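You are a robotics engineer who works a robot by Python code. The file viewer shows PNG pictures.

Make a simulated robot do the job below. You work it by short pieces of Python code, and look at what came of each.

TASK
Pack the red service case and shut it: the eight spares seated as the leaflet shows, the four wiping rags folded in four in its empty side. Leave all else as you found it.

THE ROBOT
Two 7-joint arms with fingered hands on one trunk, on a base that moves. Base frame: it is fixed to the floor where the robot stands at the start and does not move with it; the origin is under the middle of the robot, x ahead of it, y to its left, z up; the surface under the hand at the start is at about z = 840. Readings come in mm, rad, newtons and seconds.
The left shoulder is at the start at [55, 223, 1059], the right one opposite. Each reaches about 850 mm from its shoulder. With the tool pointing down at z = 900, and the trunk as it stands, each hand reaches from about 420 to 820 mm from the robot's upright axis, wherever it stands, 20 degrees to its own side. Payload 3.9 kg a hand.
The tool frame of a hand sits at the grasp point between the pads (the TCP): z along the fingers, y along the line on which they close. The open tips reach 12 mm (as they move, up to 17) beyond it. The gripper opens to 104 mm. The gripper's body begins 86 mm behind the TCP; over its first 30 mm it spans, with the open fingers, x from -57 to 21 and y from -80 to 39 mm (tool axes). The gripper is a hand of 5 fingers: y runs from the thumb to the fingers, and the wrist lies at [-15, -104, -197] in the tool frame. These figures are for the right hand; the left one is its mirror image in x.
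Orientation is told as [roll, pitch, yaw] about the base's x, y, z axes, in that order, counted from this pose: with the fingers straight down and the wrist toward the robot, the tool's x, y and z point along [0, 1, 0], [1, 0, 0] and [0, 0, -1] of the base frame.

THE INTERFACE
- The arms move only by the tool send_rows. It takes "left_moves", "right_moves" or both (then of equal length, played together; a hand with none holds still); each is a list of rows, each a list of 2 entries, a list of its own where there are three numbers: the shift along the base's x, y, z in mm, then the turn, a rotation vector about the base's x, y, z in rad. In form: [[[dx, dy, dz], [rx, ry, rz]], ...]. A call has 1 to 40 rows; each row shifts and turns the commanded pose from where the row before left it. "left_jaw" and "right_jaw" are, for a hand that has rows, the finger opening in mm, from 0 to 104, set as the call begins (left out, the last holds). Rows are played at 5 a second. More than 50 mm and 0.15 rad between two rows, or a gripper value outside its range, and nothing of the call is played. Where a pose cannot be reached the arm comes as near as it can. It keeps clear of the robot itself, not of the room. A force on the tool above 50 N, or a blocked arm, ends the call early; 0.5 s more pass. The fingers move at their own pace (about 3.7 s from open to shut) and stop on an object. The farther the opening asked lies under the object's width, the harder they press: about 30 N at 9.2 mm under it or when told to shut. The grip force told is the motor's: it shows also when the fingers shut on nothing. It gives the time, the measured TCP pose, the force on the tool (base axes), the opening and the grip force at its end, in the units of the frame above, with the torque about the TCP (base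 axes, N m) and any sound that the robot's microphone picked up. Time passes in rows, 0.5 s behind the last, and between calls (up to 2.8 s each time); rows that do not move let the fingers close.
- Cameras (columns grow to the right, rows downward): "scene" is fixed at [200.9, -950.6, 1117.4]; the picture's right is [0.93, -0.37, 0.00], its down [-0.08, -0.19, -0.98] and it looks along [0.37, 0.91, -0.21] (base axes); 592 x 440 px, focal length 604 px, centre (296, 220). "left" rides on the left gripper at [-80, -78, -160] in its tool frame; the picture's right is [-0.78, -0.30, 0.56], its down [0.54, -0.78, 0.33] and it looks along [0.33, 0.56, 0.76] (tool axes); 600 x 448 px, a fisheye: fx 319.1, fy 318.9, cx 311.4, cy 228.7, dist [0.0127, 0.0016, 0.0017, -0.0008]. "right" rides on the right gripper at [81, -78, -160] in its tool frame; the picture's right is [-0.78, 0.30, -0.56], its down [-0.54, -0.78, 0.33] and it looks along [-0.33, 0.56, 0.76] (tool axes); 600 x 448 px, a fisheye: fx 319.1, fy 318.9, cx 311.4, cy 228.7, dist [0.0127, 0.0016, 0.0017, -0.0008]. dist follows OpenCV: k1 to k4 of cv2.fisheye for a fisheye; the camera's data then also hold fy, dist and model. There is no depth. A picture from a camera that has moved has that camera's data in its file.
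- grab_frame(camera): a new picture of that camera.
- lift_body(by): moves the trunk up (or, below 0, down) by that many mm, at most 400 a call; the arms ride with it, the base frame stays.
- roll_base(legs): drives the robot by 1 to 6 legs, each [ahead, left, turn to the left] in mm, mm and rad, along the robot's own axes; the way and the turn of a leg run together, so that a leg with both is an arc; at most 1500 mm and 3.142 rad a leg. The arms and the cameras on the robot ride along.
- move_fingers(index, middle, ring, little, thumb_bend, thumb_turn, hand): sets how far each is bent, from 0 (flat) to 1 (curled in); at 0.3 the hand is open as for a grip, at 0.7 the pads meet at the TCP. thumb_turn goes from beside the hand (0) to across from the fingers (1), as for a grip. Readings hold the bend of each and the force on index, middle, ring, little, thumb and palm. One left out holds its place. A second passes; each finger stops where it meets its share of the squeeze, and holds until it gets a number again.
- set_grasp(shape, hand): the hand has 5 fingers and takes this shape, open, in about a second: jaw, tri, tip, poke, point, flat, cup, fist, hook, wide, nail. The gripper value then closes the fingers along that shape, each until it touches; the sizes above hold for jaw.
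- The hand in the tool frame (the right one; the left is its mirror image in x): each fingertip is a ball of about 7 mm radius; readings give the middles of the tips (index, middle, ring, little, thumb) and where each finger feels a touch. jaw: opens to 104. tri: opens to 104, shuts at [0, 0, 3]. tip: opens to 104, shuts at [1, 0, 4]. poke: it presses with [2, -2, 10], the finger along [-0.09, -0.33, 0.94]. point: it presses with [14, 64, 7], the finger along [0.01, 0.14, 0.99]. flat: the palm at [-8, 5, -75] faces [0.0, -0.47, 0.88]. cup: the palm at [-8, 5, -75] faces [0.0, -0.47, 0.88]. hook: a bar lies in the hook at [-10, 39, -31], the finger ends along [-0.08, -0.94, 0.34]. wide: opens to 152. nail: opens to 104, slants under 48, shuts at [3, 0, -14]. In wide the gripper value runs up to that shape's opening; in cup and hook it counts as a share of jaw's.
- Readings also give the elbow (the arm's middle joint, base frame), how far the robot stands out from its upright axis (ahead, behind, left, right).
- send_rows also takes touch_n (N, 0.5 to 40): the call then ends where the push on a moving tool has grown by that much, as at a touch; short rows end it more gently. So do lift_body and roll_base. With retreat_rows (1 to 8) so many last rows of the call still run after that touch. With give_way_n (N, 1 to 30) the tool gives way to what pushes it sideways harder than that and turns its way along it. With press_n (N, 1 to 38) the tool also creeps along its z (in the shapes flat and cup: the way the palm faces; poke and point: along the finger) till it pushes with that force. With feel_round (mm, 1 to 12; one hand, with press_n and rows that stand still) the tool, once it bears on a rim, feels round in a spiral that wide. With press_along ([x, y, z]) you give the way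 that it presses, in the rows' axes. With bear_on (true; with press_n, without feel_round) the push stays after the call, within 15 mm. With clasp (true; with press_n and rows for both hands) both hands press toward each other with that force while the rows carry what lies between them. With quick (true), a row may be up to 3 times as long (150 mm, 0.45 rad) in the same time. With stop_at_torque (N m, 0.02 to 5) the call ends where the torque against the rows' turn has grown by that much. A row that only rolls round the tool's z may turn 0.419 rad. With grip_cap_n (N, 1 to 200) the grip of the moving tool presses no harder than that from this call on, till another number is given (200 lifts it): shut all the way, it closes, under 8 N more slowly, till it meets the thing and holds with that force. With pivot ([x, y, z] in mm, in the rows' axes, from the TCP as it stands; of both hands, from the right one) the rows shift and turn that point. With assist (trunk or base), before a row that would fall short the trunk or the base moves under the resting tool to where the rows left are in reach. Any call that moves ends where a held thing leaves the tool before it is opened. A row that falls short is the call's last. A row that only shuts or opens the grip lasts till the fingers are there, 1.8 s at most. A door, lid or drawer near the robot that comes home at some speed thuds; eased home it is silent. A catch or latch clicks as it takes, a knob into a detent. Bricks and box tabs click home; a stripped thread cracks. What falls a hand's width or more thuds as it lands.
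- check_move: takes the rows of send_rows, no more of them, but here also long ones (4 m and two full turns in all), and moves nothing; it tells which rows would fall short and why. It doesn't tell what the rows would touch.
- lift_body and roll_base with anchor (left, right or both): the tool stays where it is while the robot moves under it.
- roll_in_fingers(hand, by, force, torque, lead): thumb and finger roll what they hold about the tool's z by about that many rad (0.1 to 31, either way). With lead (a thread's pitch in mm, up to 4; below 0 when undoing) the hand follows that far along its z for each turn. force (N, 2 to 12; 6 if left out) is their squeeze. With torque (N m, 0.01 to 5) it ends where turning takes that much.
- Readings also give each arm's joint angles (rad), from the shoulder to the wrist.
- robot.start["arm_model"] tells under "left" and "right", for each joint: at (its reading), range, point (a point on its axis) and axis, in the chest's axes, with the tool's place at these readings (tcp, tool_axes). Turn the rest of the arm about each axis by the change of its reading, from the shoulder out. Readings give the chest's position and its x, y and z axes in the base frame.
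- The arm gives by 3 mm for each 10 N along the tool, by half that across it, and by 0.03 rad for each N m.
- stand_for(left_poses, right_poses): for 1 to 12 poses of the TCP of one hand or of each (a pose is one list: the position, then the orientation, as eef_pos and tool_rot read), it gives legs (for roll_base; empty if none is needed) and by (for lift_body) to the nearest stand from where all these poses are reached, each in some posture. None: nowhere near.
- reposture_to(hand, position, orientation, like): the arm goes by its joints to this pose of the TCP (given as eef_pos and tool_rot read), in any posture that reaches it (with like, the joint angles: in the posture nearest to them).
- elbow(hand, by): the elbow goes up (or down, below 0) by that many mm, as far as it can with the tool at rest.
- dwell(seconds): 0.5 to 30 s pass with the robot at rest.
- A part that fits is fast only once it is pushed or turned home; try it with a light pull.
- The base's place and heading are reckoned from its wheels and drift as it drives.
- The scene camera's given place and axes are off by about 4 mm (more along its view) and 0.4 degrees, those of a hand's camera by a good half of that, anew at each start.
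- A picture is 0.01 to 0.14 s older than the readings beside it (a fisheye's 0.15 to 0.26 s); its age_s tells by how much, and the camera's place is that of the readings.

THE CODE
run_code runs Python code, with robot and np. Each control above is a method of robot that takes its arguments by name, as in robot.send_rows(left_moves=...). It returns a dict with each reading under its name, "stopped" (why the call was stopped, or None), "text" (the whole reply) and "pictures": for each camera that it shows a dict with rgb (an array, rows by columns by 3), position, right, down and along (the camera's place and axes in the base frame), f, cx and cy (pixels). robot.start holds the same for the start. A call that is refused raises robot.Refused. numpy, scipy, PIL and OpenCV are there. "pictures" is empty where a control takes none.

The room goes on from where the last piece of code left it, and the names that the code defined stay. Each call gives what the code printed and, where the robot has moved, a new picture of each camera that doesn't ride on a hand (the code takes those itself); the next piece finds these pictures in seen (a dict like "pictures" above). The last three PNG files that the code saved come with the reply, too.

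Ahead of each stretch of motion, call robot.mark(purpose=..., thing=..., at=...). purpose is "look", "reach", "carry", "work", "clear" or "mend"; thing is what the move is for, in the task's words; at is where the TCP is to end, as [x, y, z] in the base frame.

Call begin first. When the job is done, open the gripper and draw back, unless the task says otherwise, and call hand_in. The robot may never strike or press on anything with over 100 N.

Request:
begin()

```text
The code runs in /workdir/runs/start0.
time: 0.0
left_eef_pos: [502.1, 43.1, 1007.2]
left_tool_rot: [0.002, 0.002, 0.002]
left_ft_force: [0.0, 0.0, 0.0]
left_ft_torque: [0.0, 0.0, 0.0]
left_gripper_width: 103.8
left_gripper_force: 0.1
left_shape: jaw
left_bend: [0.3, 0.3, 0.3, 0.3, 0.3, 0.97]
left_finger forces: [0.1, 0.0, 0.1, 0.0, 0.1, 0.0]
left_fingertips: [[-6.2, 58.0, 3.1], [10.9, 58.8, 4.7], [27.8, 60.1, -0.4], [42.7, 57.3, -19.1], [-0.4, -59.7, 1.5]]
left_joint angles: [1.958, 0.456, -1.367, 1.873, 1.22, -1.691, 1.358]
left_elbow: [348.0, 350.0, 1133.0]
right_eef_pos: [435.5, -393.9, 976.0]
right_tool_rot: [0.002, 0.002, -0.002]
right_ft_force: [0.0, 0.0, 0.0]
right_ft_torque: [0.0, 0.0, 0.0]
right_gripper_width: 103.8
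right_gripper_force: 0.2
right_shape: jaw
right_bend: [0.3, 0.3, 0.3, 0.3, 0.3, 0.97]
right_finger forces: [0.1, 0.0, 0.0, 0.1, 0.0, 0.0]
right_fingertips: [[6.3, 57.9, 2.9], [-11.7, 58.3, 4.3], [-28.5, 58.4, 0.4], [-43.2, 56.7, -19.2], [0.0, -58.6, 1.8]]
right_joint angles: [0.335, 1.806, 0.068, 2.093, 1.555, -1.114, 0.59]
right_elbow: [60.0, -541.0, 1140.0]
trunk travel left (down, up): [-183.0, 209.0]
robot x, y, heading: [-1.4, -0.1, -0.001]
stands out: [580.0, 420.0, 410.0, 620.0]
chest position: [16.3, -1.6, 1065.1]
chest axes: [[0.9877, 0.0003, -0.1564], [0.0, 1.0, 0.0015], [0.1564, -0.0015, 0.9877]]
at 0 s; pictures: scene
```

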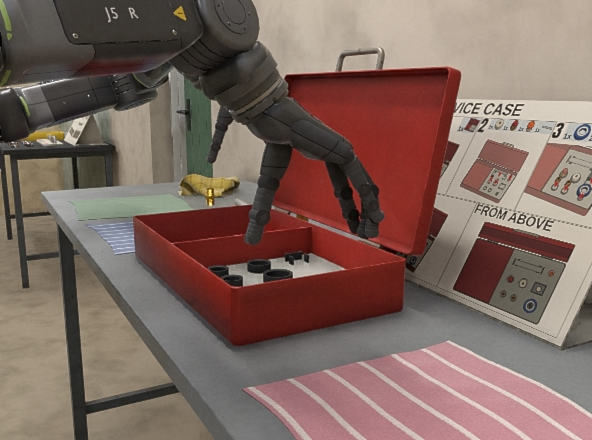

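```python
from PIL import Image
import os, json
print(os.getcwd())
print(robot.start.keys())
def save(p,name,scale=1):
    im=Image.fromarray(p['rgb'])
    if scale!=1: im=im.resize((int(im.width*scale),int(im.height*scale)),Image.LANCZOS)
    im.save(name)
P={}
for c in ['scene','left','right']:
    r=robot.grab_frame(camera=c)
    print(r.keys())
    p=r['pictures'][c]
    P[c]=p
    print({k:v for k,v in p.items() if k!='rgb'})
    save(p,c+'0.png',2)
print(robot.start['arm_model'])
```

```text
/workdir/runs/start0
dict_keys(['stopped', 'text', 'time', 'left_eef_pos', 'left_tool_rot', 'left_ft_force', 'left_ft_torque', 'left_gripper_width', 'left_gripper_force', 'left_shape', 'left_bend', 'left_finger forces', 'left_fingertips', 'left_joint angles', 'left_elbow', 'right_eef_pos', 'right_tool_rot', 'right_ft_force', 'right_ft_torque', 'right_gripper_width', 'right_gripper_force', 'right_shape', 'right_bend', 'right_finger forces', 'right_fingertips', 'right_joint angles', 'right_elbow', 'trunk travel left (down, up)', 'robot x, y, heading', 'stands out', 'chest position', 'chest axes', 'pictures', 'arm_model'])
dict_keys(['stopped', 'text', 'taken', 'pictures'])
{'position': array([ 200.9, -950.6, 1117.4]), 'right': array([ 0.9273, -0.3742,  0.    ]), 'down': array([-0.0785, -0.1944, -0.9778]), 'along': array([ 0.3659,  0.9067, -0.2096]), 'f': 604.4, 'cx': 296.0, 'cy': 220.0, 'age_s': 0.037}
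dict_keys(['stopped', 'text', 'taken', 'pictures'])
{'position': array([ 424.2,  -37.7, 1167.6]), 'right': array([-0.2951, -0.7753, -0.5583]), 'down': array([-0.7773,  0.5347, -0.3317]), 'along': array([ 0.5557,  0.3361, -0.7604]), 'f': 319.1, 'cx': 311.4, 'cy': 228.7, 'fy': 318.9, 'dist': array([ 0.0127,  0.0016,  0.0017, -0.0008]), 'model': 'fisheye', 'age_s': 0.19}
dict_keys(['stopped', 'text', 'taken', 'pictures'])
{'position': array([ 358.3, -313.4, 1135.7]), 'right': array([ 0.295 , -0.7774,  0.5556]), 'down': array([-0.777 , -0.5336, -0.334 ]), 'along': array([ 0.5561, -0.3331, -0.7614]), 'f': 319.1, 'cx': 311.4, 'cy': 228.7, 'fy': 318.9, 'dist': array([ 0.0127,  0.0016,  0.0017, -0.0008]), 'model': 'fisheye', 'age_s': 0.213}
{'left': {'at': [1.95774, 0.45623, -1.36624, 1.87274, 1.21946, -1.69053, 1.35787], 'range': [[-1.15192, 2.96706], [-0.40143, 2.56563], [-2.56563, 2.56563], [0.03491, 2.51327], [-2.86234, 2.86234], [-2.00713, 2.00713], [-3.00197, 3.00197]], 'point': [[38.6, 155.1, 0.2], [38.6, 224.7, 0.1], [120.3, 268.0, 33.5], [317.3, 351.5, 118.3], [341.0, 260.9, 149.7], [353.4, 61.4, 198.2], [393.0, 61.4, 160.0]], 'axis': [[-0.0002, -1.0, 0.0015], [-0.3785, 0.0015, 0.9256], [-0.831, -0.4409, -0.3391], [0.4534, -0.1838, -0.8721], [-0.0604, 0.9699, -0.2358], [-0.6789, -0.2131, -0.7026], [-0.7193, 0.001, 0.6947]], 'slides': [False, False, False, False, False, False, False], 'tcp': [487.4, 46.1, 19.7], 'tool_axes': [[-0.0006, 1.0, -0.0021], [0.9877, 0.0009, 0.1563], [0.1563, -0.0019, -0.9877]]}, 'right': {'at': [0.33475, 1.80711, 0.06789, 2.09248, 1.55509, -1.11282, 0.58992], 'range': [[-1.15192, 2.96706], [-0.40143, 2.56563], [-2.56563, 2.56563], [0.03491, 2.51327], [-2.86234, 2.86234], [-2.00713, 2.00713], [-3.00197, 3.00197]], 'point': [[38.6, -151.9, 0.7],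 [38.5, -221.4, 0.8], [30.9, -317.0, 22.7], [31.6, -539.5, 81.5], [120.4, -508.0, 111.3], [292.3, -405.5, 158.3], [331.9, -405.6, 120.1]], 'axis': [[-0.0002, -1.0, 0.0015], [-0.9441, -0.0003, -0.3296], [-0.0774, -0.9719, 0.2224], [-0.3838, 0.2349, 0.893], [0.8364, 0.4984, 0.2283], [0.3854, -0.8307, 0.4018], [0.7195, -0.0021, -0.6945]], 'slides': [False, False, False, False, False, False, False], 'tcp': [426.4, -391.0, -20.2], 'tool_axes': [[0.0012, 1.0, -0.0018], [0.9877, -0.0009, 0.1566], [0.1566, -0.002, -0.9877]]}}
at 0 s; pictures: scene0.png, left0.png, right0.png
```

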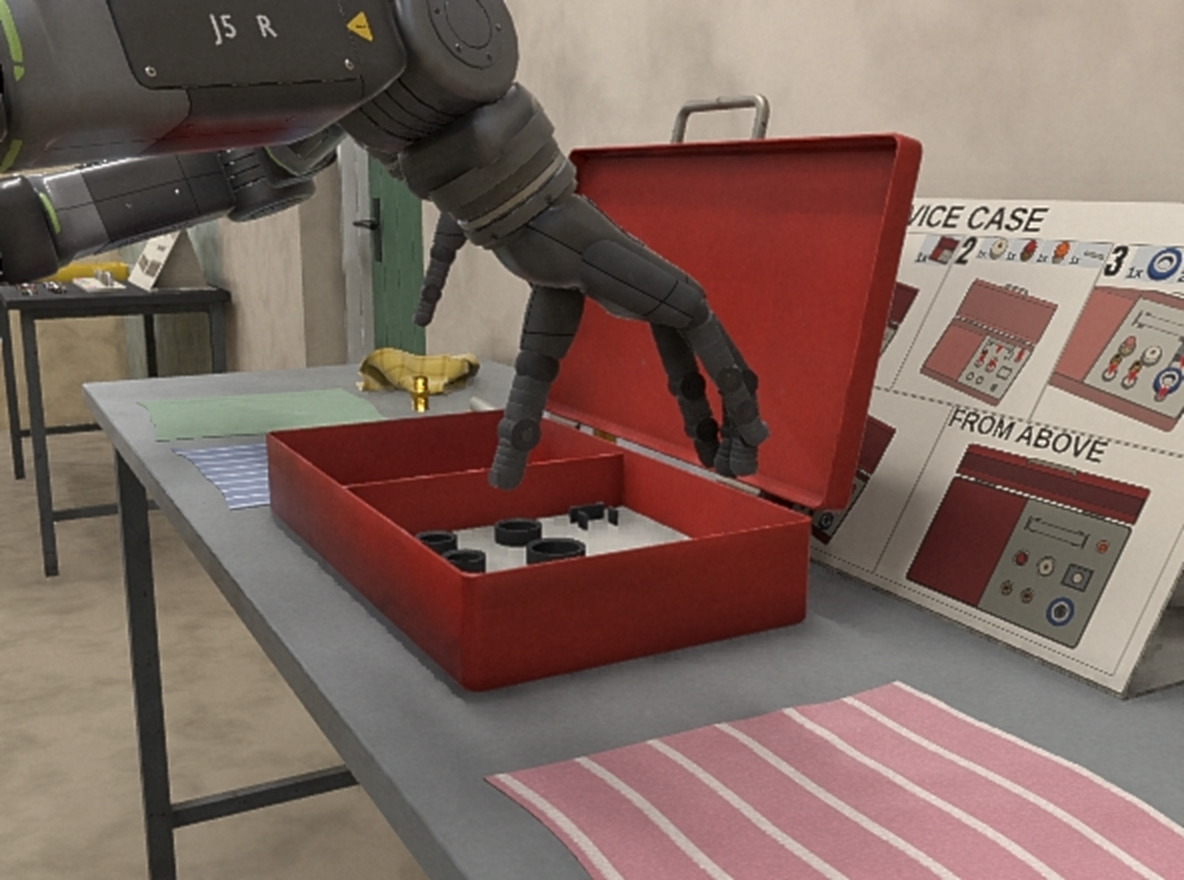

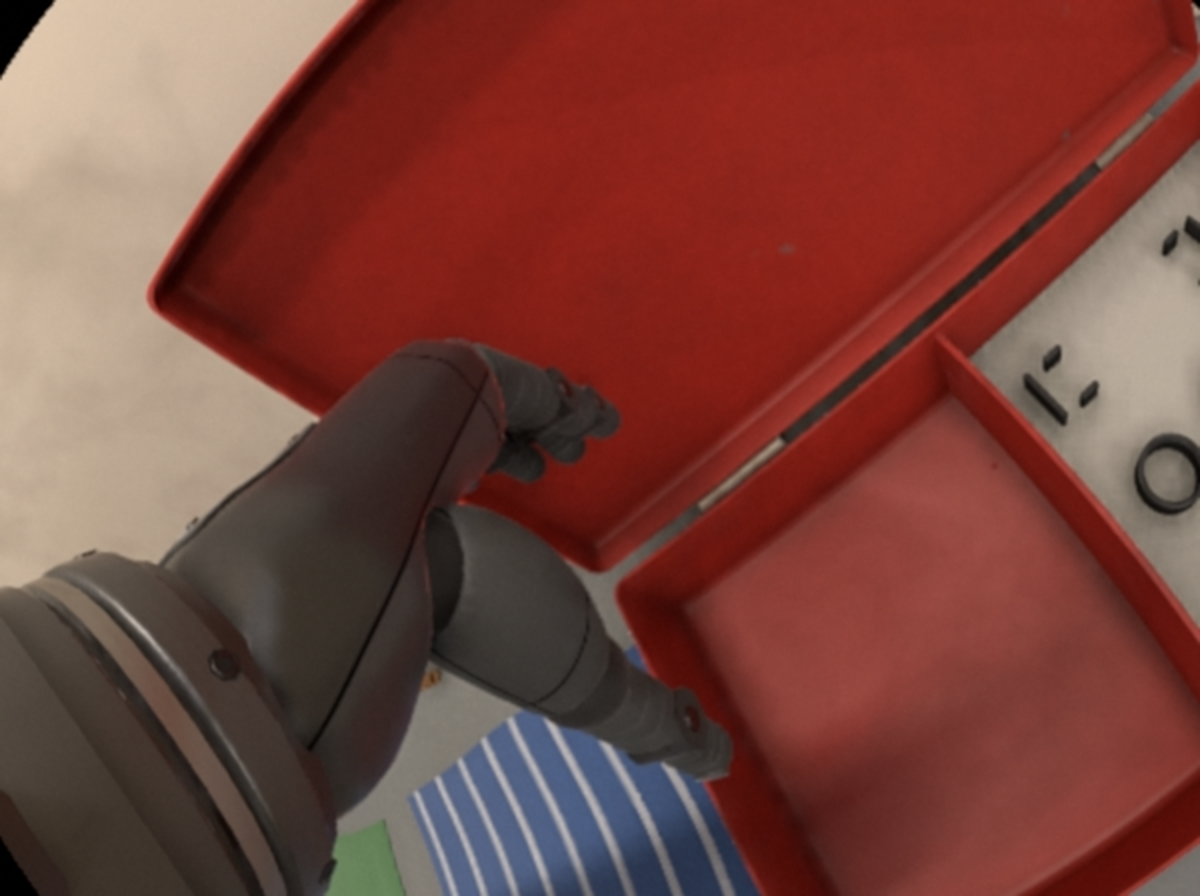

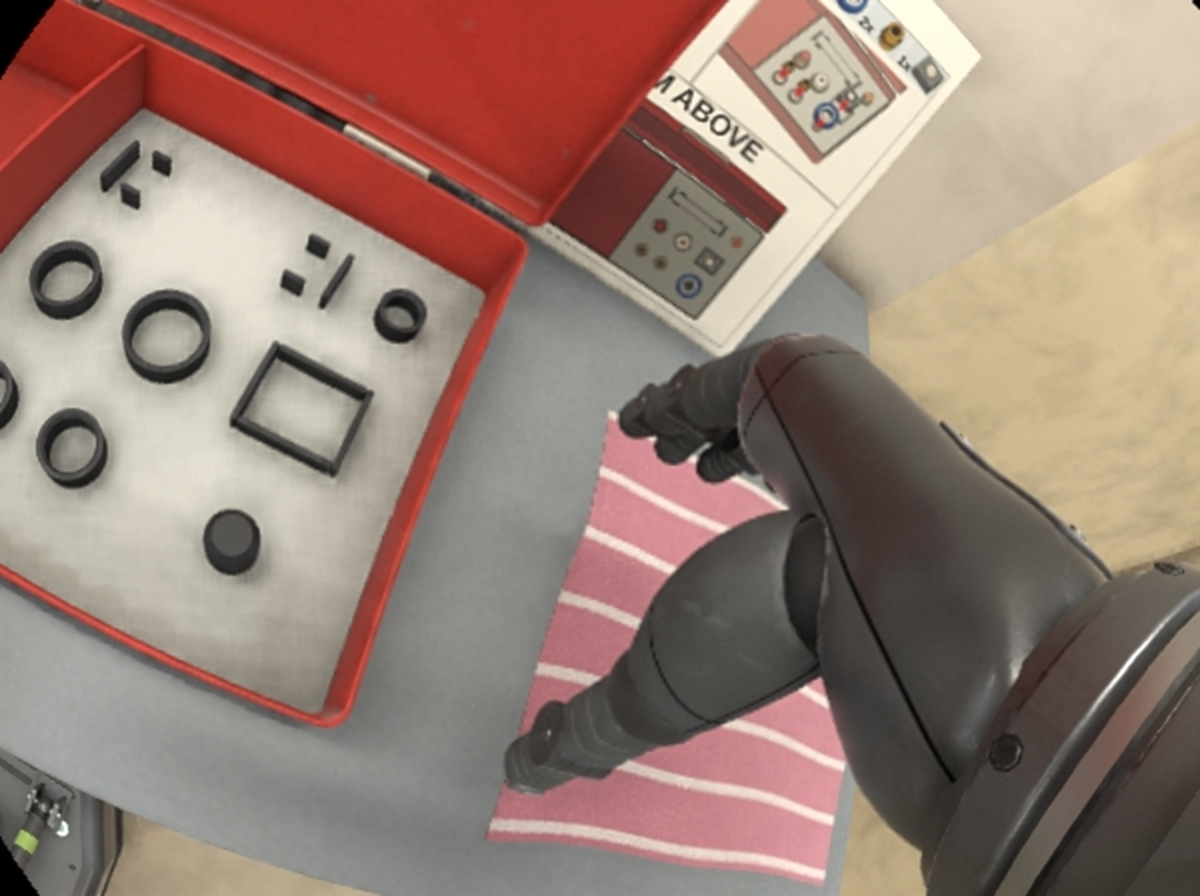

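```python
import cv2
from scipy.spatial.transform import Rotation as Rot
def proj(p,X):
    X=np.asarray(X,float); sh=X.shape[:-1]
    d=X.reshape(-1,3)-p['position']
    x=d@p['right'];y=d@p['down'];z=d@p['along']
    if p.get('model')=='fisheye':
        r=np.hypot(x,y)+1e-9; th=np.arctan2(r,z); k=p['dist']
        td=th*(1+k[0]*th**2+k[1]*th**4+k[2]*th**6+k[3]*th**8)
        u=p['cx']+p['f']*td*x/r; v=p['cy']+p['fy']*td*y/r
    else:
        u=p['cx']+p['f']*x/z; v=p['cy']+p['f']*y/z
        u[z<=0]=-1e4
    return np.stack([u,v],-1).reshape(sh+(2,))
def ray(p,u,v):
    if p.get('model')=='fisheye':
        a=(u-p['cx'])/p['f'];b=(v-p['cy'])/p['fy']; td=np.hypot(a,b)+1e-12; th=td;k=p['dist']
        for i in range(20): th=td/(1+k[0]*th**2+k[1]*th**4+k[2]*th**6+k[3]*th**8)
        d=np.sin(th)*(a/td*p['right']+b/td*p['down'])+np.cos(th)*p['along']
    else:
        d=(u-p['cx'])/p['f']*p['right']+(v-p['cy'])/p['f']*p['down']+p['along']
    return d/np.linalg.norm(d)
def onz(p,u,v,z):
    d=ray(p,u,v); return p['position']+d*(z-p['position'][2])/d[2]
def tri(obs):
    A=np.zeros((3,3));b=np.zeros(3)
    for p,u,v in obs:
        d=ray(p,u,v);M=np.eye(3)-np.outer(d,d);A+=M;b+=M@p['position']
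    X=np.linalg.solve(A,b)
    return X.round(1),[ (proj(p,X)-[u,v]).round(1).tolist() for p,u,v in obs]
from PIL import ImageDraw
def ortho(p,z,x0,x1,y0,y1,s=2,name=None,grid=50):
    # picture: up = +x, left = +y
    xs=np.arange(x1,x0,-1/s);ys=np.arange(y1,y0,-1/s)
    Y,X=np.meshgrid(ys,xs)
    uv=proj(p,np.stack([X,Y,np.full_like(X,z)],-1)).astype(np.float32)
    im=cv2.remap(p['rgb'],uv[...,0],uv[...,1],cv2.INTER_CUBIC)
    im=Image.fromarray(im);d=ImageDraw.Draw(im,'RGBA')
    if grid:
        for x in np.arange(np.ceil(x0/grid)*grid,x1,grid):
            d.line([(0,(x1-x)*s),(im.width,(x1-x)*s)],fill=(0,255,255,70));d.text((2,(x1-x)*s),str(int(x)),fill=(255,255,0,255))
        for y in np.arange(np.ceil(y0/grid)*grid,y1,grid):
            d.line([((y1-y)*s,0),((y1-y)*s,im.height)],fill=(0,255,255,70));d.text(((y1-y)*s+2,2),str(int(y)),fill=(255,255,0,255))
    if name: im.save(name)
    return im
def crop(p,u0,v0,u1,v1,s,name=None,grid=0):
    im=Image.fromarray(p['rgb'][v0:v1,u0:u1]).resize((int((u1-u0)*s),int((v1-v0)*s)),Image.BICUBIC)
    if grid:
        d=ImageDraw.Draw(im,'RGBA')
        for u in range(int(np.ceil(u0/grid)*grid),u1,grid):
            d.line([((u-u0+.5)*s,0),((u-u0+.5)*s,im.height)],fill=(0,255,255,60));d.text(((u-u0+.5)*s+2,2),str(u),fill=(255,255,0,255))
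        for v in range(int(np.ceil(v0/grid)*grid),v1,grid):
            d.line([(0,(v-v0+.5)*s),(im.width,(v-v0+.5)*s)],fill=(0,255,255,60));d.text((2,(v-v0+.5)*s),str(v),fill=(255,255,0,255))
    if name: im.save(name)
    return im
def avg(c,n=6):
    ps=[robot.grab_frame(camera=c)['pictures'][c] for i in range(n)]
    p=dict(ps[-1]);p['rgb']=np.mean([q['rgb'] for q in ps],0).round().astype(np.uint8);return p
S0=avg('scene');R0=avg('right');L0=avg('left')
crop(S0,400,90,592,350,5,'a.png')
crop(R0,260,0,500,190,5,'b.png')
crop(S0,0,100,300,280,4,'c.png')
```

```text
at 0 s; pictures: a.png, b.png, c.png
```

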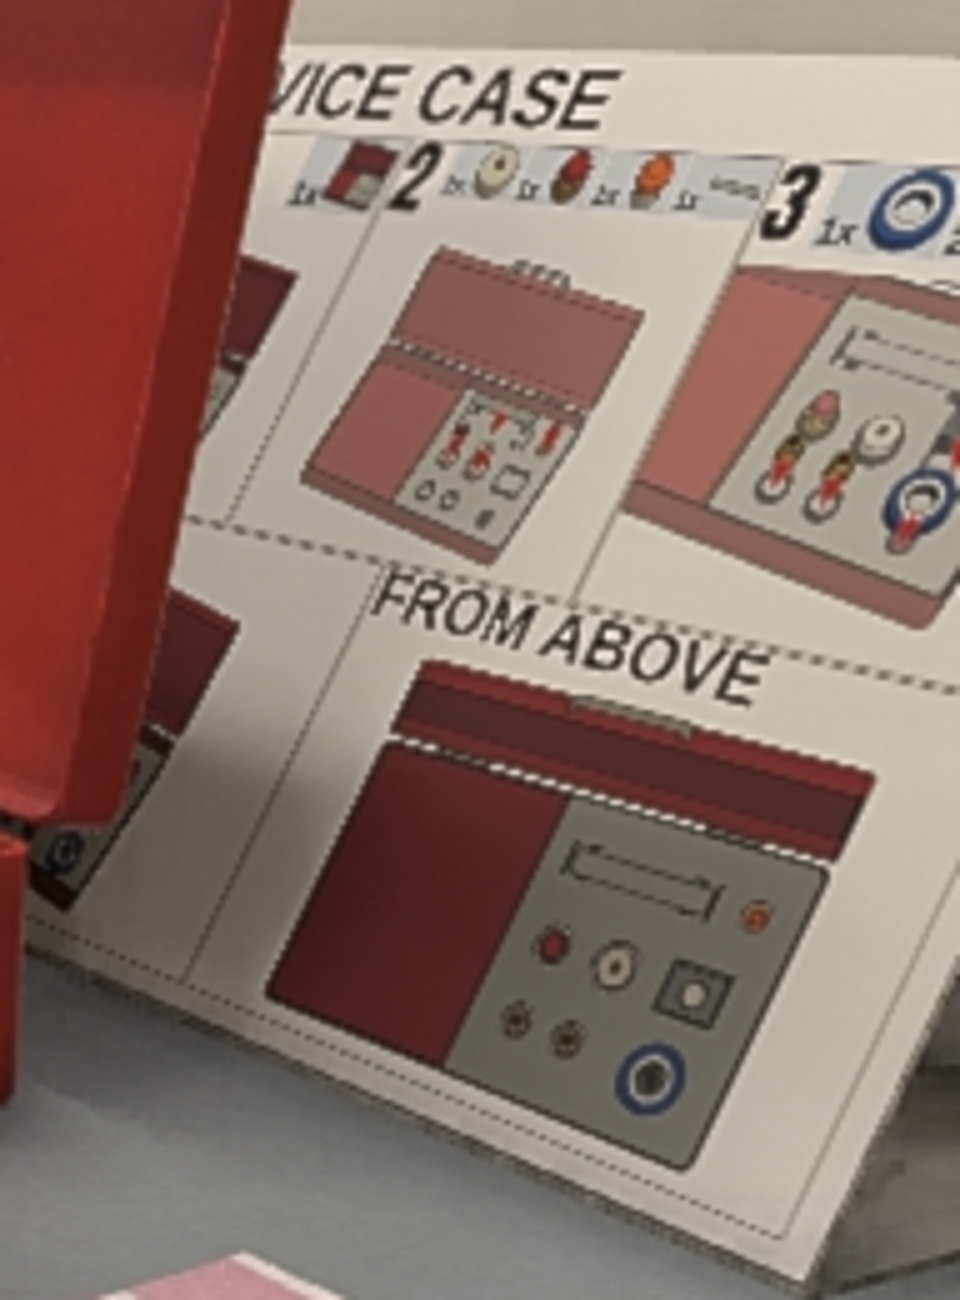

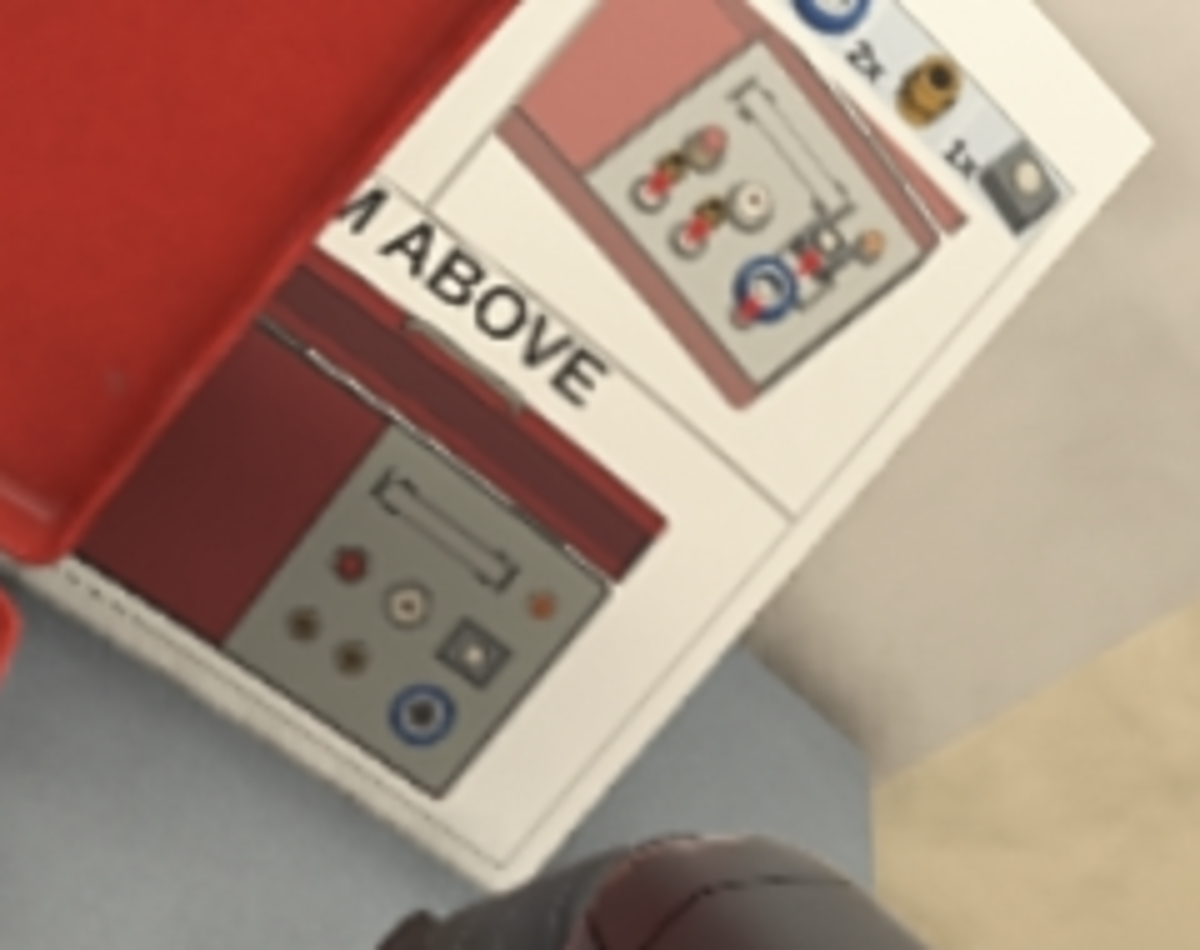

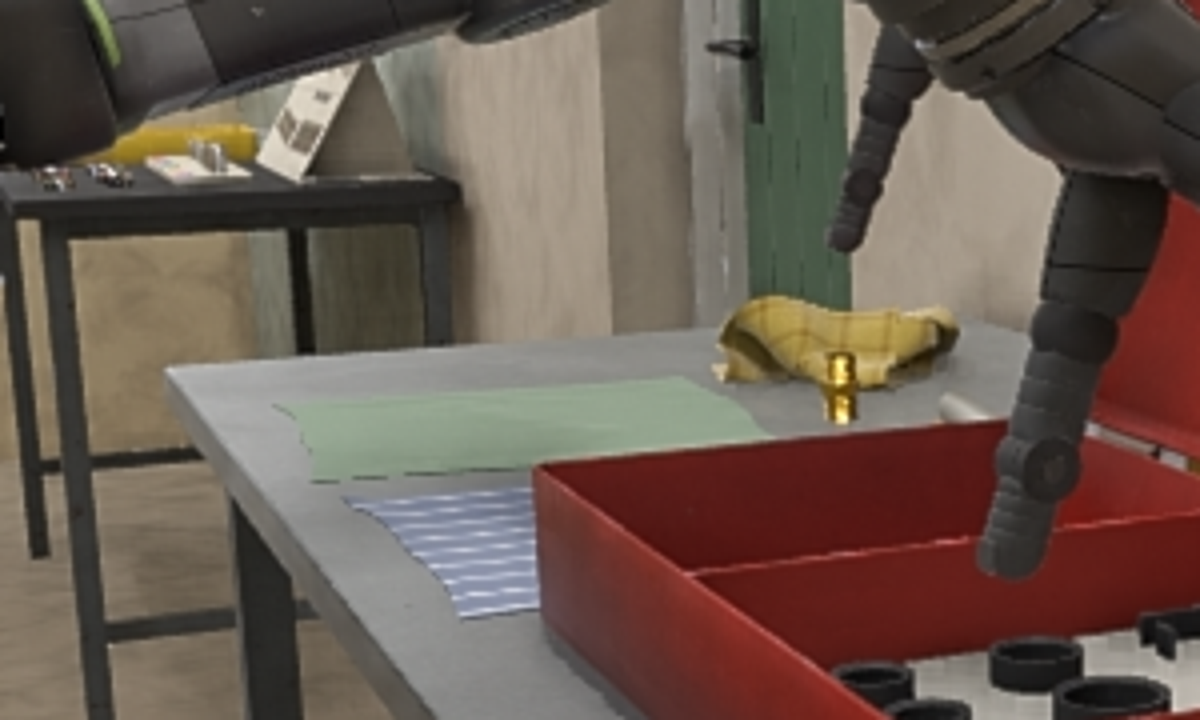

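```python
ortho(S0,840,200,1000,-800,1000,0.7,'a.png',100)
ortho(R0,840,200,850,-750,50,1.5,'b.png')
ortho(L0,840,200,900,-300,600,1.3,'c.png')
```

```text
at 0 s; pictures: a.png, b.png, c.png
```

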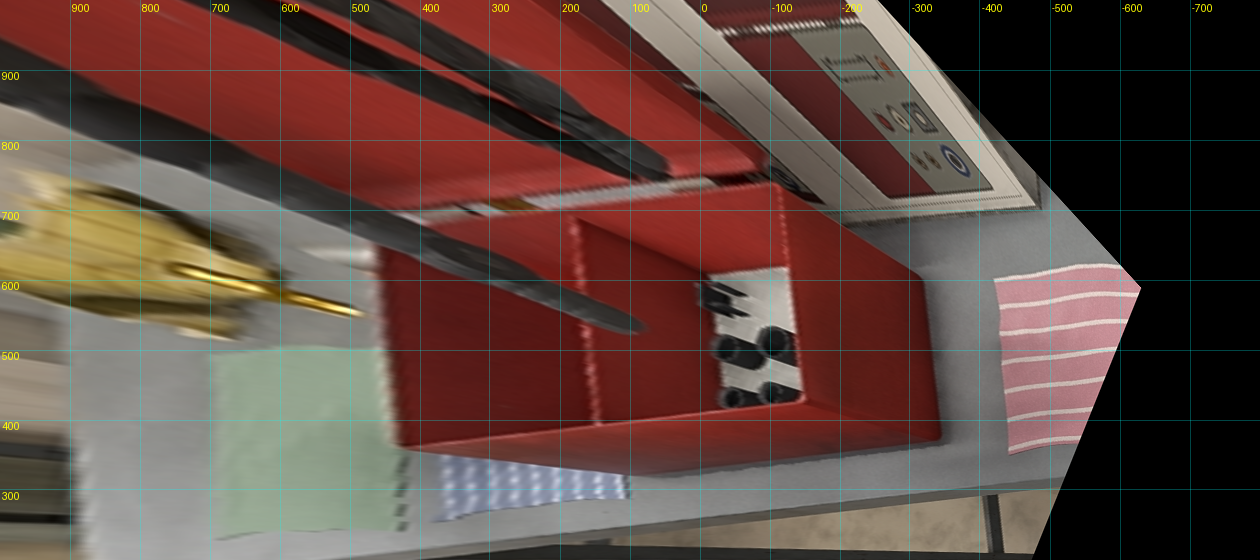

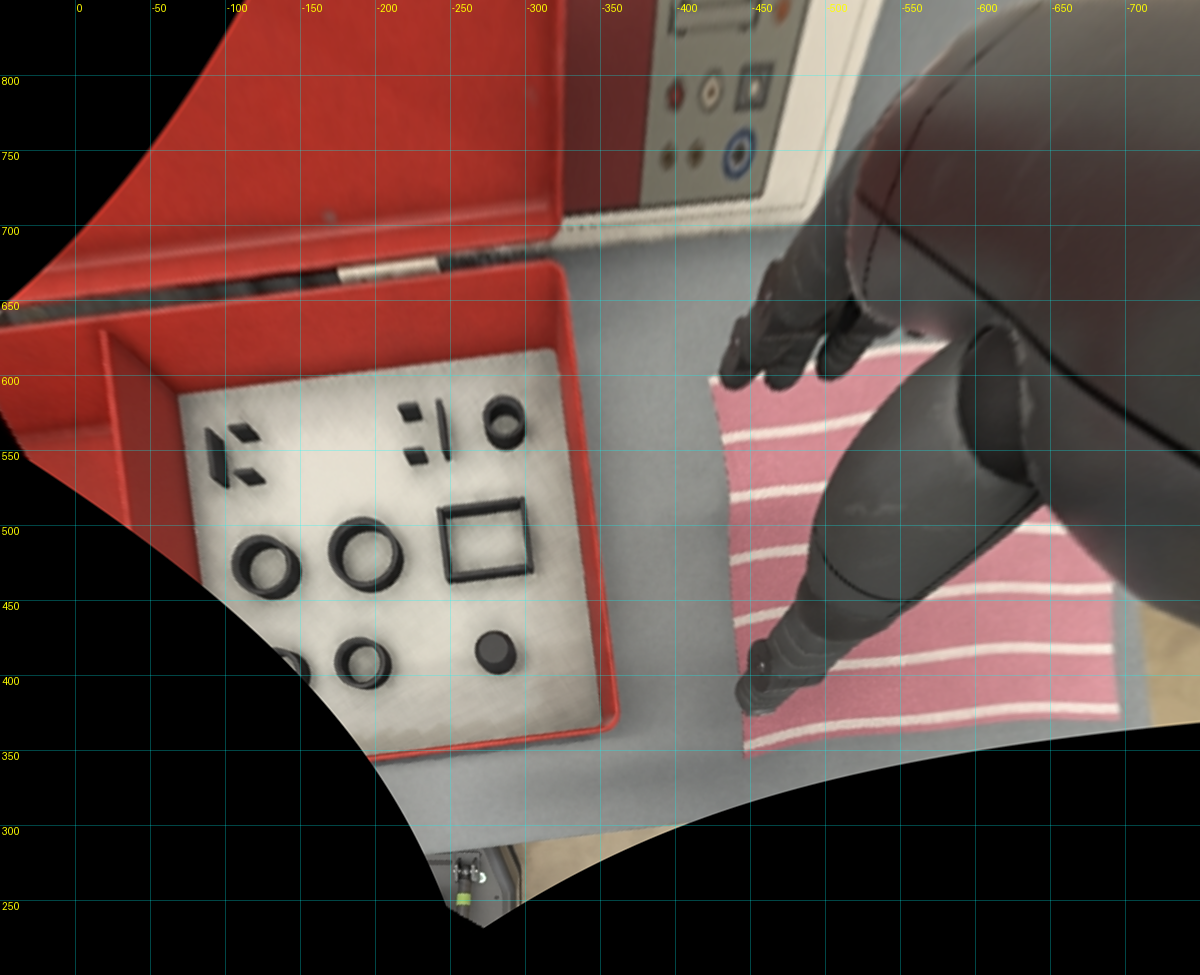

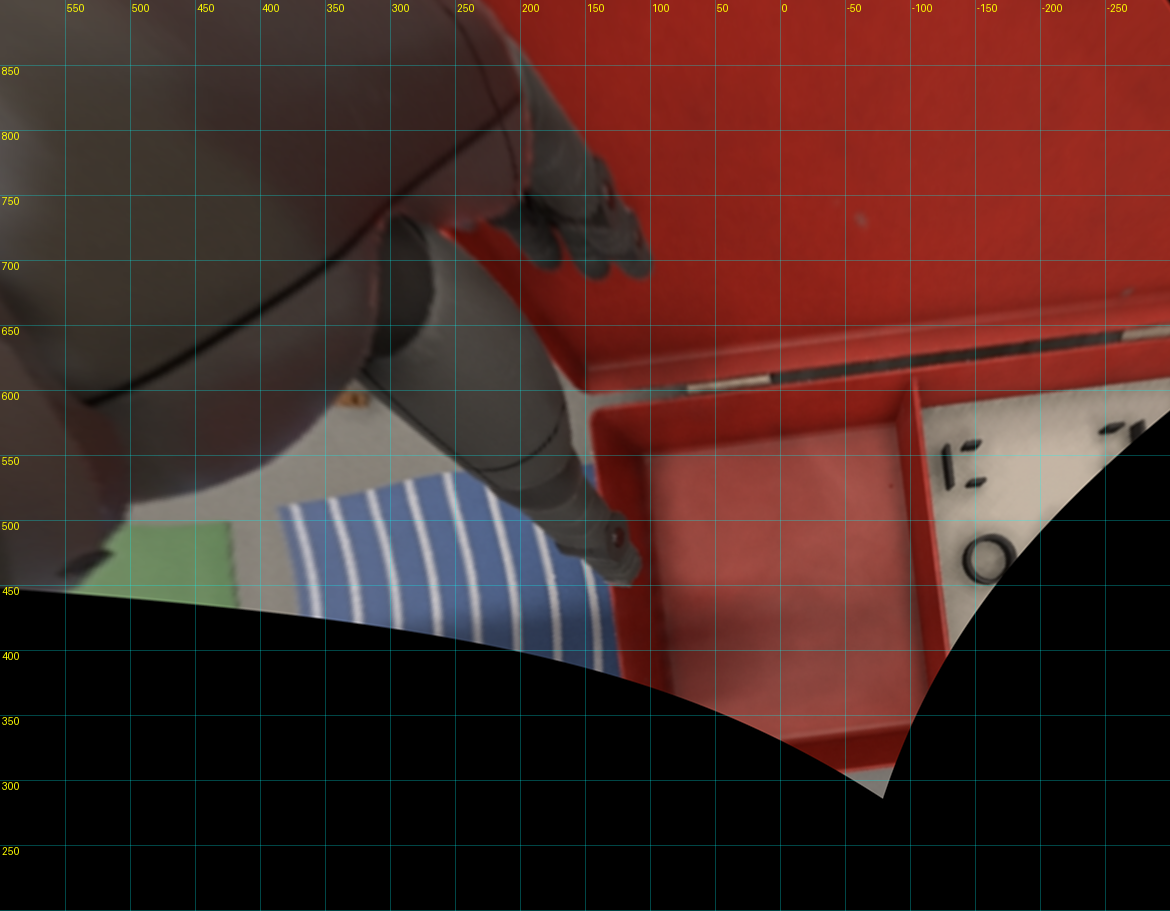

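```python
print('lid TL',tri([(S0,286,75),(L0,75,149)]))
print('case front right top',tri([(S0,234,287),(R0,170,361)]))
print('case back right top',tri([(S0,404,259),(R0,263,122)]))
print('divider back top',tri([(S0,311,227.5),(R0,72,23),(L0,470,168)]))
print('pink corner',tri([(S0,242,388),(R0,243.5,419)]),tri([(S0,448,341),(R0,305,205)]))
print('ring',tri([(S0,258.5,262),(R0,32,136),(L0,586,240)]))
for uv in [(134,217),(135,257),(236,345),(402,310)]:
    print(uv,onz(S0,*uv,840).round(),onz(S0,*uv,920).round())
print('lid TR ray', [ (S0['position']+ray(S0,456,69)*t).round() for t in (700,750,800,850)])
print(robot.start['text'][-300:])
import inspect
print([m for m in dir(robot) if not m.startswith('_')])
```

```text
lid TL (array([ 611.8,  117.4, 1144.3]), [[-0.1, 0.4], [-0.9, -0.8]])
case front right top (array([ 368.5, -350.3,  910.7]), [[-2.4, 0.3], [2.4, -2.9]])
case back right top (array([ 601.1, -320.7,  909.2]), [[-0.5, 0.5], [0.6, -0.6]])
divider back top (array([571.2, -88.9, 905.2]), [[-1.8, -0.6], [3.2, 0.7], [-1.5, 0.7]])
pink corner (array([ 347.4, -446.1,  843.4]), [[-2.3, 0.3], [1.3, -1.8]]) (array([ 598.4, -423.1,  840.8]), [[-0.2, 0.2], [0.2, -0.2]])
ring (array([ 463. , -146.7,  873.9]), [[-2.3, 0.3], [2.3, -1.3], [-0.7, -1.0]])
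(134, 217) [360. 415. 840.] [314.  21. 920.]
(135, 257) [318.  73. 840.] [ 284. -222.  920.]
(236, 345) [ 374. -342.  840.] [ 324. -517.  920.]
(402, 310) [ 605. -316.  840.] [ 488. -499.  920.]
lid TR ray [array([ 616., -387., 1140.]), array([ 646., -347., 1142.]), array([ 675., -307., 1143.]), array([ 705., -267., 1145.])]
.114, 0.59]
right_elbow: [60.0, -541.0, 1140.0]
trunk travel left (down, up): [-183.0, 209.0]
robot x, y, heading: [-1.4, -0.1, -0.001]
stands out: [580.0, 420.0, 410.0, 620.0]
chest position: [16.3, -1.6, 1065.1]
chest axes: [[0.9877, 0.0003, -0.1564], [0.0, 1.0, 0.0015], [0.1564, -0.0015, 0.9877]]
['Refused', 'start']
at 0 s; pictures: none, as the robot has not moved
```

```python
R0m=np.array([[0,1,0],[1,0,0],[0,0,-1]],float).T
def Rm(rpy): return Rot.from_euler('xyz',rpy).as_matrix()@R0m
def rpyof(R): return Rot.from_matrix(R@R0m.T).as_euler('xyz')
ST=dict(robot.start)
LOG=[]
def upd(r):
    for k,v in r.items():
        if k!='pictures': ST[k]=v
    return r
def pose(h): return np.array(ST[h+'_eef_pos'],float),Rm(ST[h+'_tool_rot'])
def show(r,h=None):
    hs=[h] if h else ['left','right']
    print('t',r.get('time'),'stopped:',r.get('stopped'))
    for h in hs:
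        print(h,'pos',np.round(r[h+'_eef_pos'],1),'rot',np.round(r[h+'_tool_rot'],3),'F',r[h+'_ft_force'],'w',r[h+'_gripper_width'],'gf',r[h+'_gripper_force'],'ff',r[h+'_finger forces'])
        print('   q',r[h+'_joint angles'],'elb',r[h+'_elbow'])
    known=('time:','left_','right_','trunk travel','robot x','stands out','chest ')
    for l in r['text'].split('\n'):
        if l.strip() and not l.startswith(known): print('  >>',l)
def mkrows(p,R,wps,step=40,rstep=0.12,n=None):
    rows=[]
    for w in wps:
        q=np.array(w[0],float); Q=R if (len(w)<2 or w[1] is None) else (Rm(w[1]) if np.shape(w[1])==(3,) else np.array(w[1]))
        st=w[2] if len(w)>2 else step
        rv=Rot.from_matrix(Q@R.T).as_rotvec(); d=q-p
        k=max(1,int(np.ceil(np.linalg.norm(d)/st-1e-6)),int(np.ceil(np.linalg.norm(rv)/rstep-1e-6)))
        rows+=[[(d/k).tolist(),(rv/k).tolist()] for i in range(k)]
        p,R=q,Q
    return rows
ZR=[[0,0,0],[0,0,0]]
def go(h,wps,jaw=None,step=40,hold=0,quiet=False,**kw):
    p,R=pose(h); rows=mkrows(p,R,wps,step)+[ZR]*hold
    a={h+'_moves':rows}
    if jaw is not None: a[h+'_jaw']=jaw
    r=upd(robot.send_rows(**a,**kw))
    if not quiet: show(r,h)
    return r
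def chk(h,wps):
    p,R=pose(h); rows=mkrows(p,R,wps,45,0.14)
    if len(rows)>40: rows=mkrows(p,R,wps,150,0.4)
    r=robot.check_move(**{h+'_moves':rows}); print(len(rows),r['text']); return r
chk('left',[([450,480,1070],[0,0,0.1])])
robot.mark(purpose='look',thing='the spares and rags left of the case',at=[450,480,1070])
r=go('left',[([450,480,1070],[0,0,0.1])],step=45)
print(r['pictures'].keys())
L1=avg('left');save(L1,'a.png',2)
ortho(L1,840,200,900,50,900,1.4,'b.png')
```

```text
10 every row is in reach
left fingertips at the last pose, as now bent (base frame): [[507.0, 481.0, 1068.0], [507.0, 498.0, 1067.0], [506.0, 515.0, 1071.0], [501.0, 530.0, 1090.0], [390.0, 475.0, 1069.0]]
t 3.2 stopped: None
left pos [ 449.3  480.5 1071.3] rot [-0.005 -0.003  0.098] F [-0.1, -0.1, -0.1] w 103.8 gf 0.1 ff [0.0, 0.0, 0.1, 0.0, 0.1, 0.0]
   q [1.951, 1.44, -1.126, 1.717, 1.468, -1.62, 0.342] elb [111.0, 545.0, 1082.0]
  >> left joints allow a turn about the tool's z of: [1.396, -0.873]
dict_keys([])
at 3 s; pictures: scene, a.png, b.png
```

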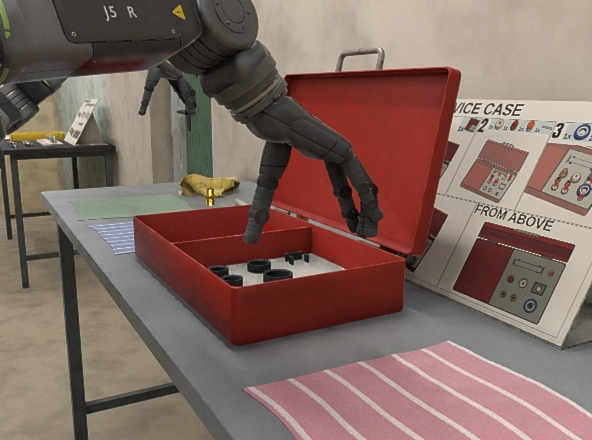

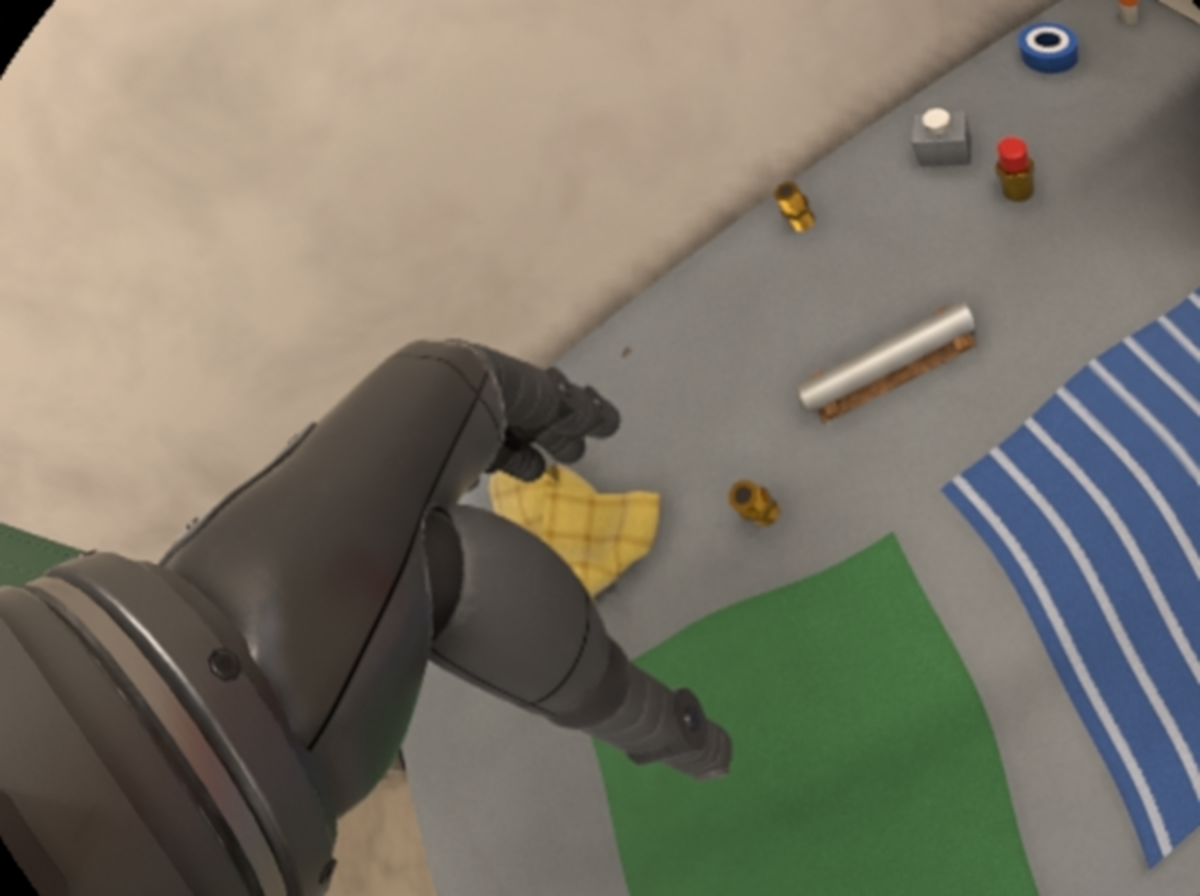

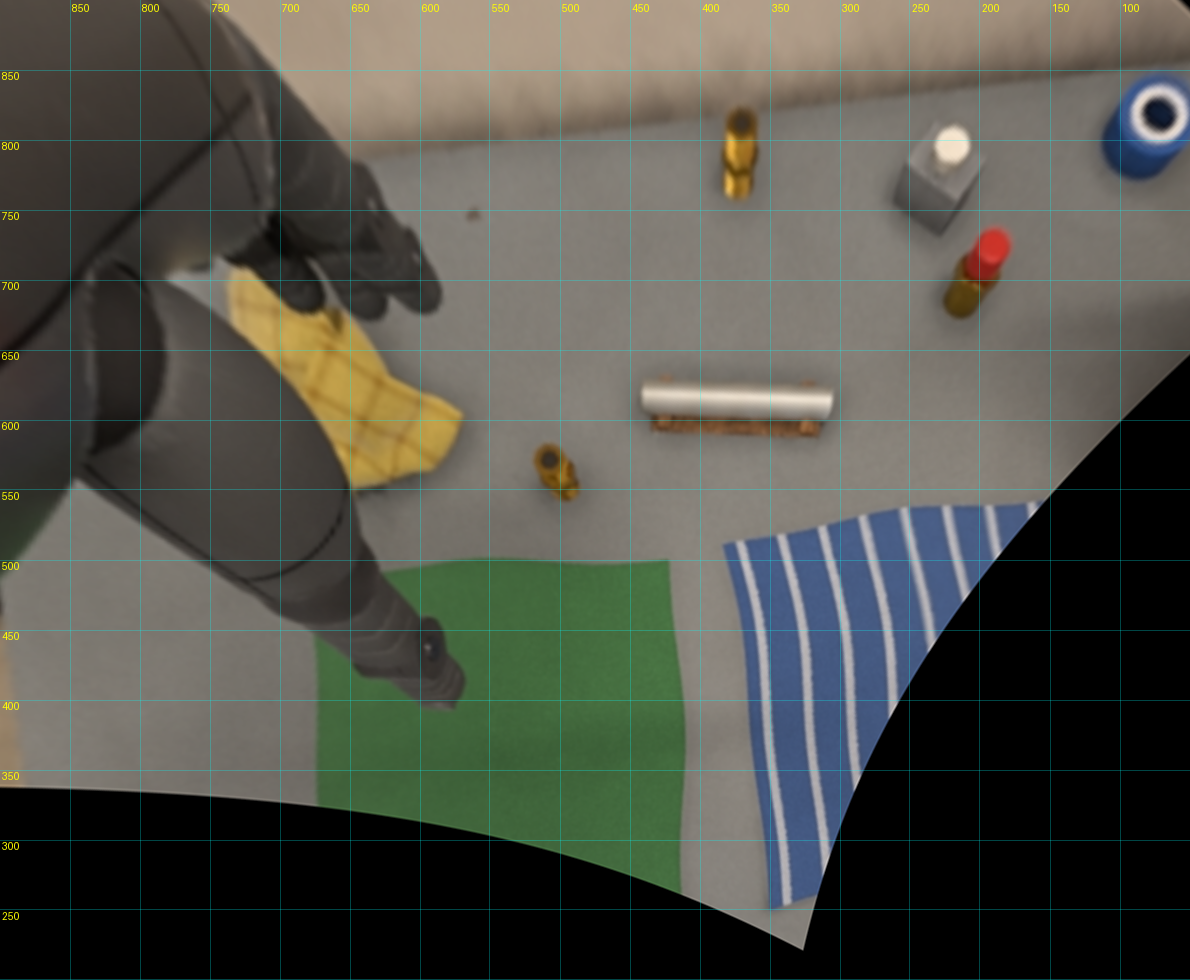

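```python
crop(L1,360,0,600,280,4,'a.png',20)
print(onz(L1,565,10,840))
S1=avg('scene')
crop(S1,150,150,300,240,7,'b.png',10)
crop(S1,0,80,150,180,7,'c.png',0)
```

```text
[791.23073983 -12.88141377 840.        ]
at 3 s; pictures: a.png, b.png, c.png
```

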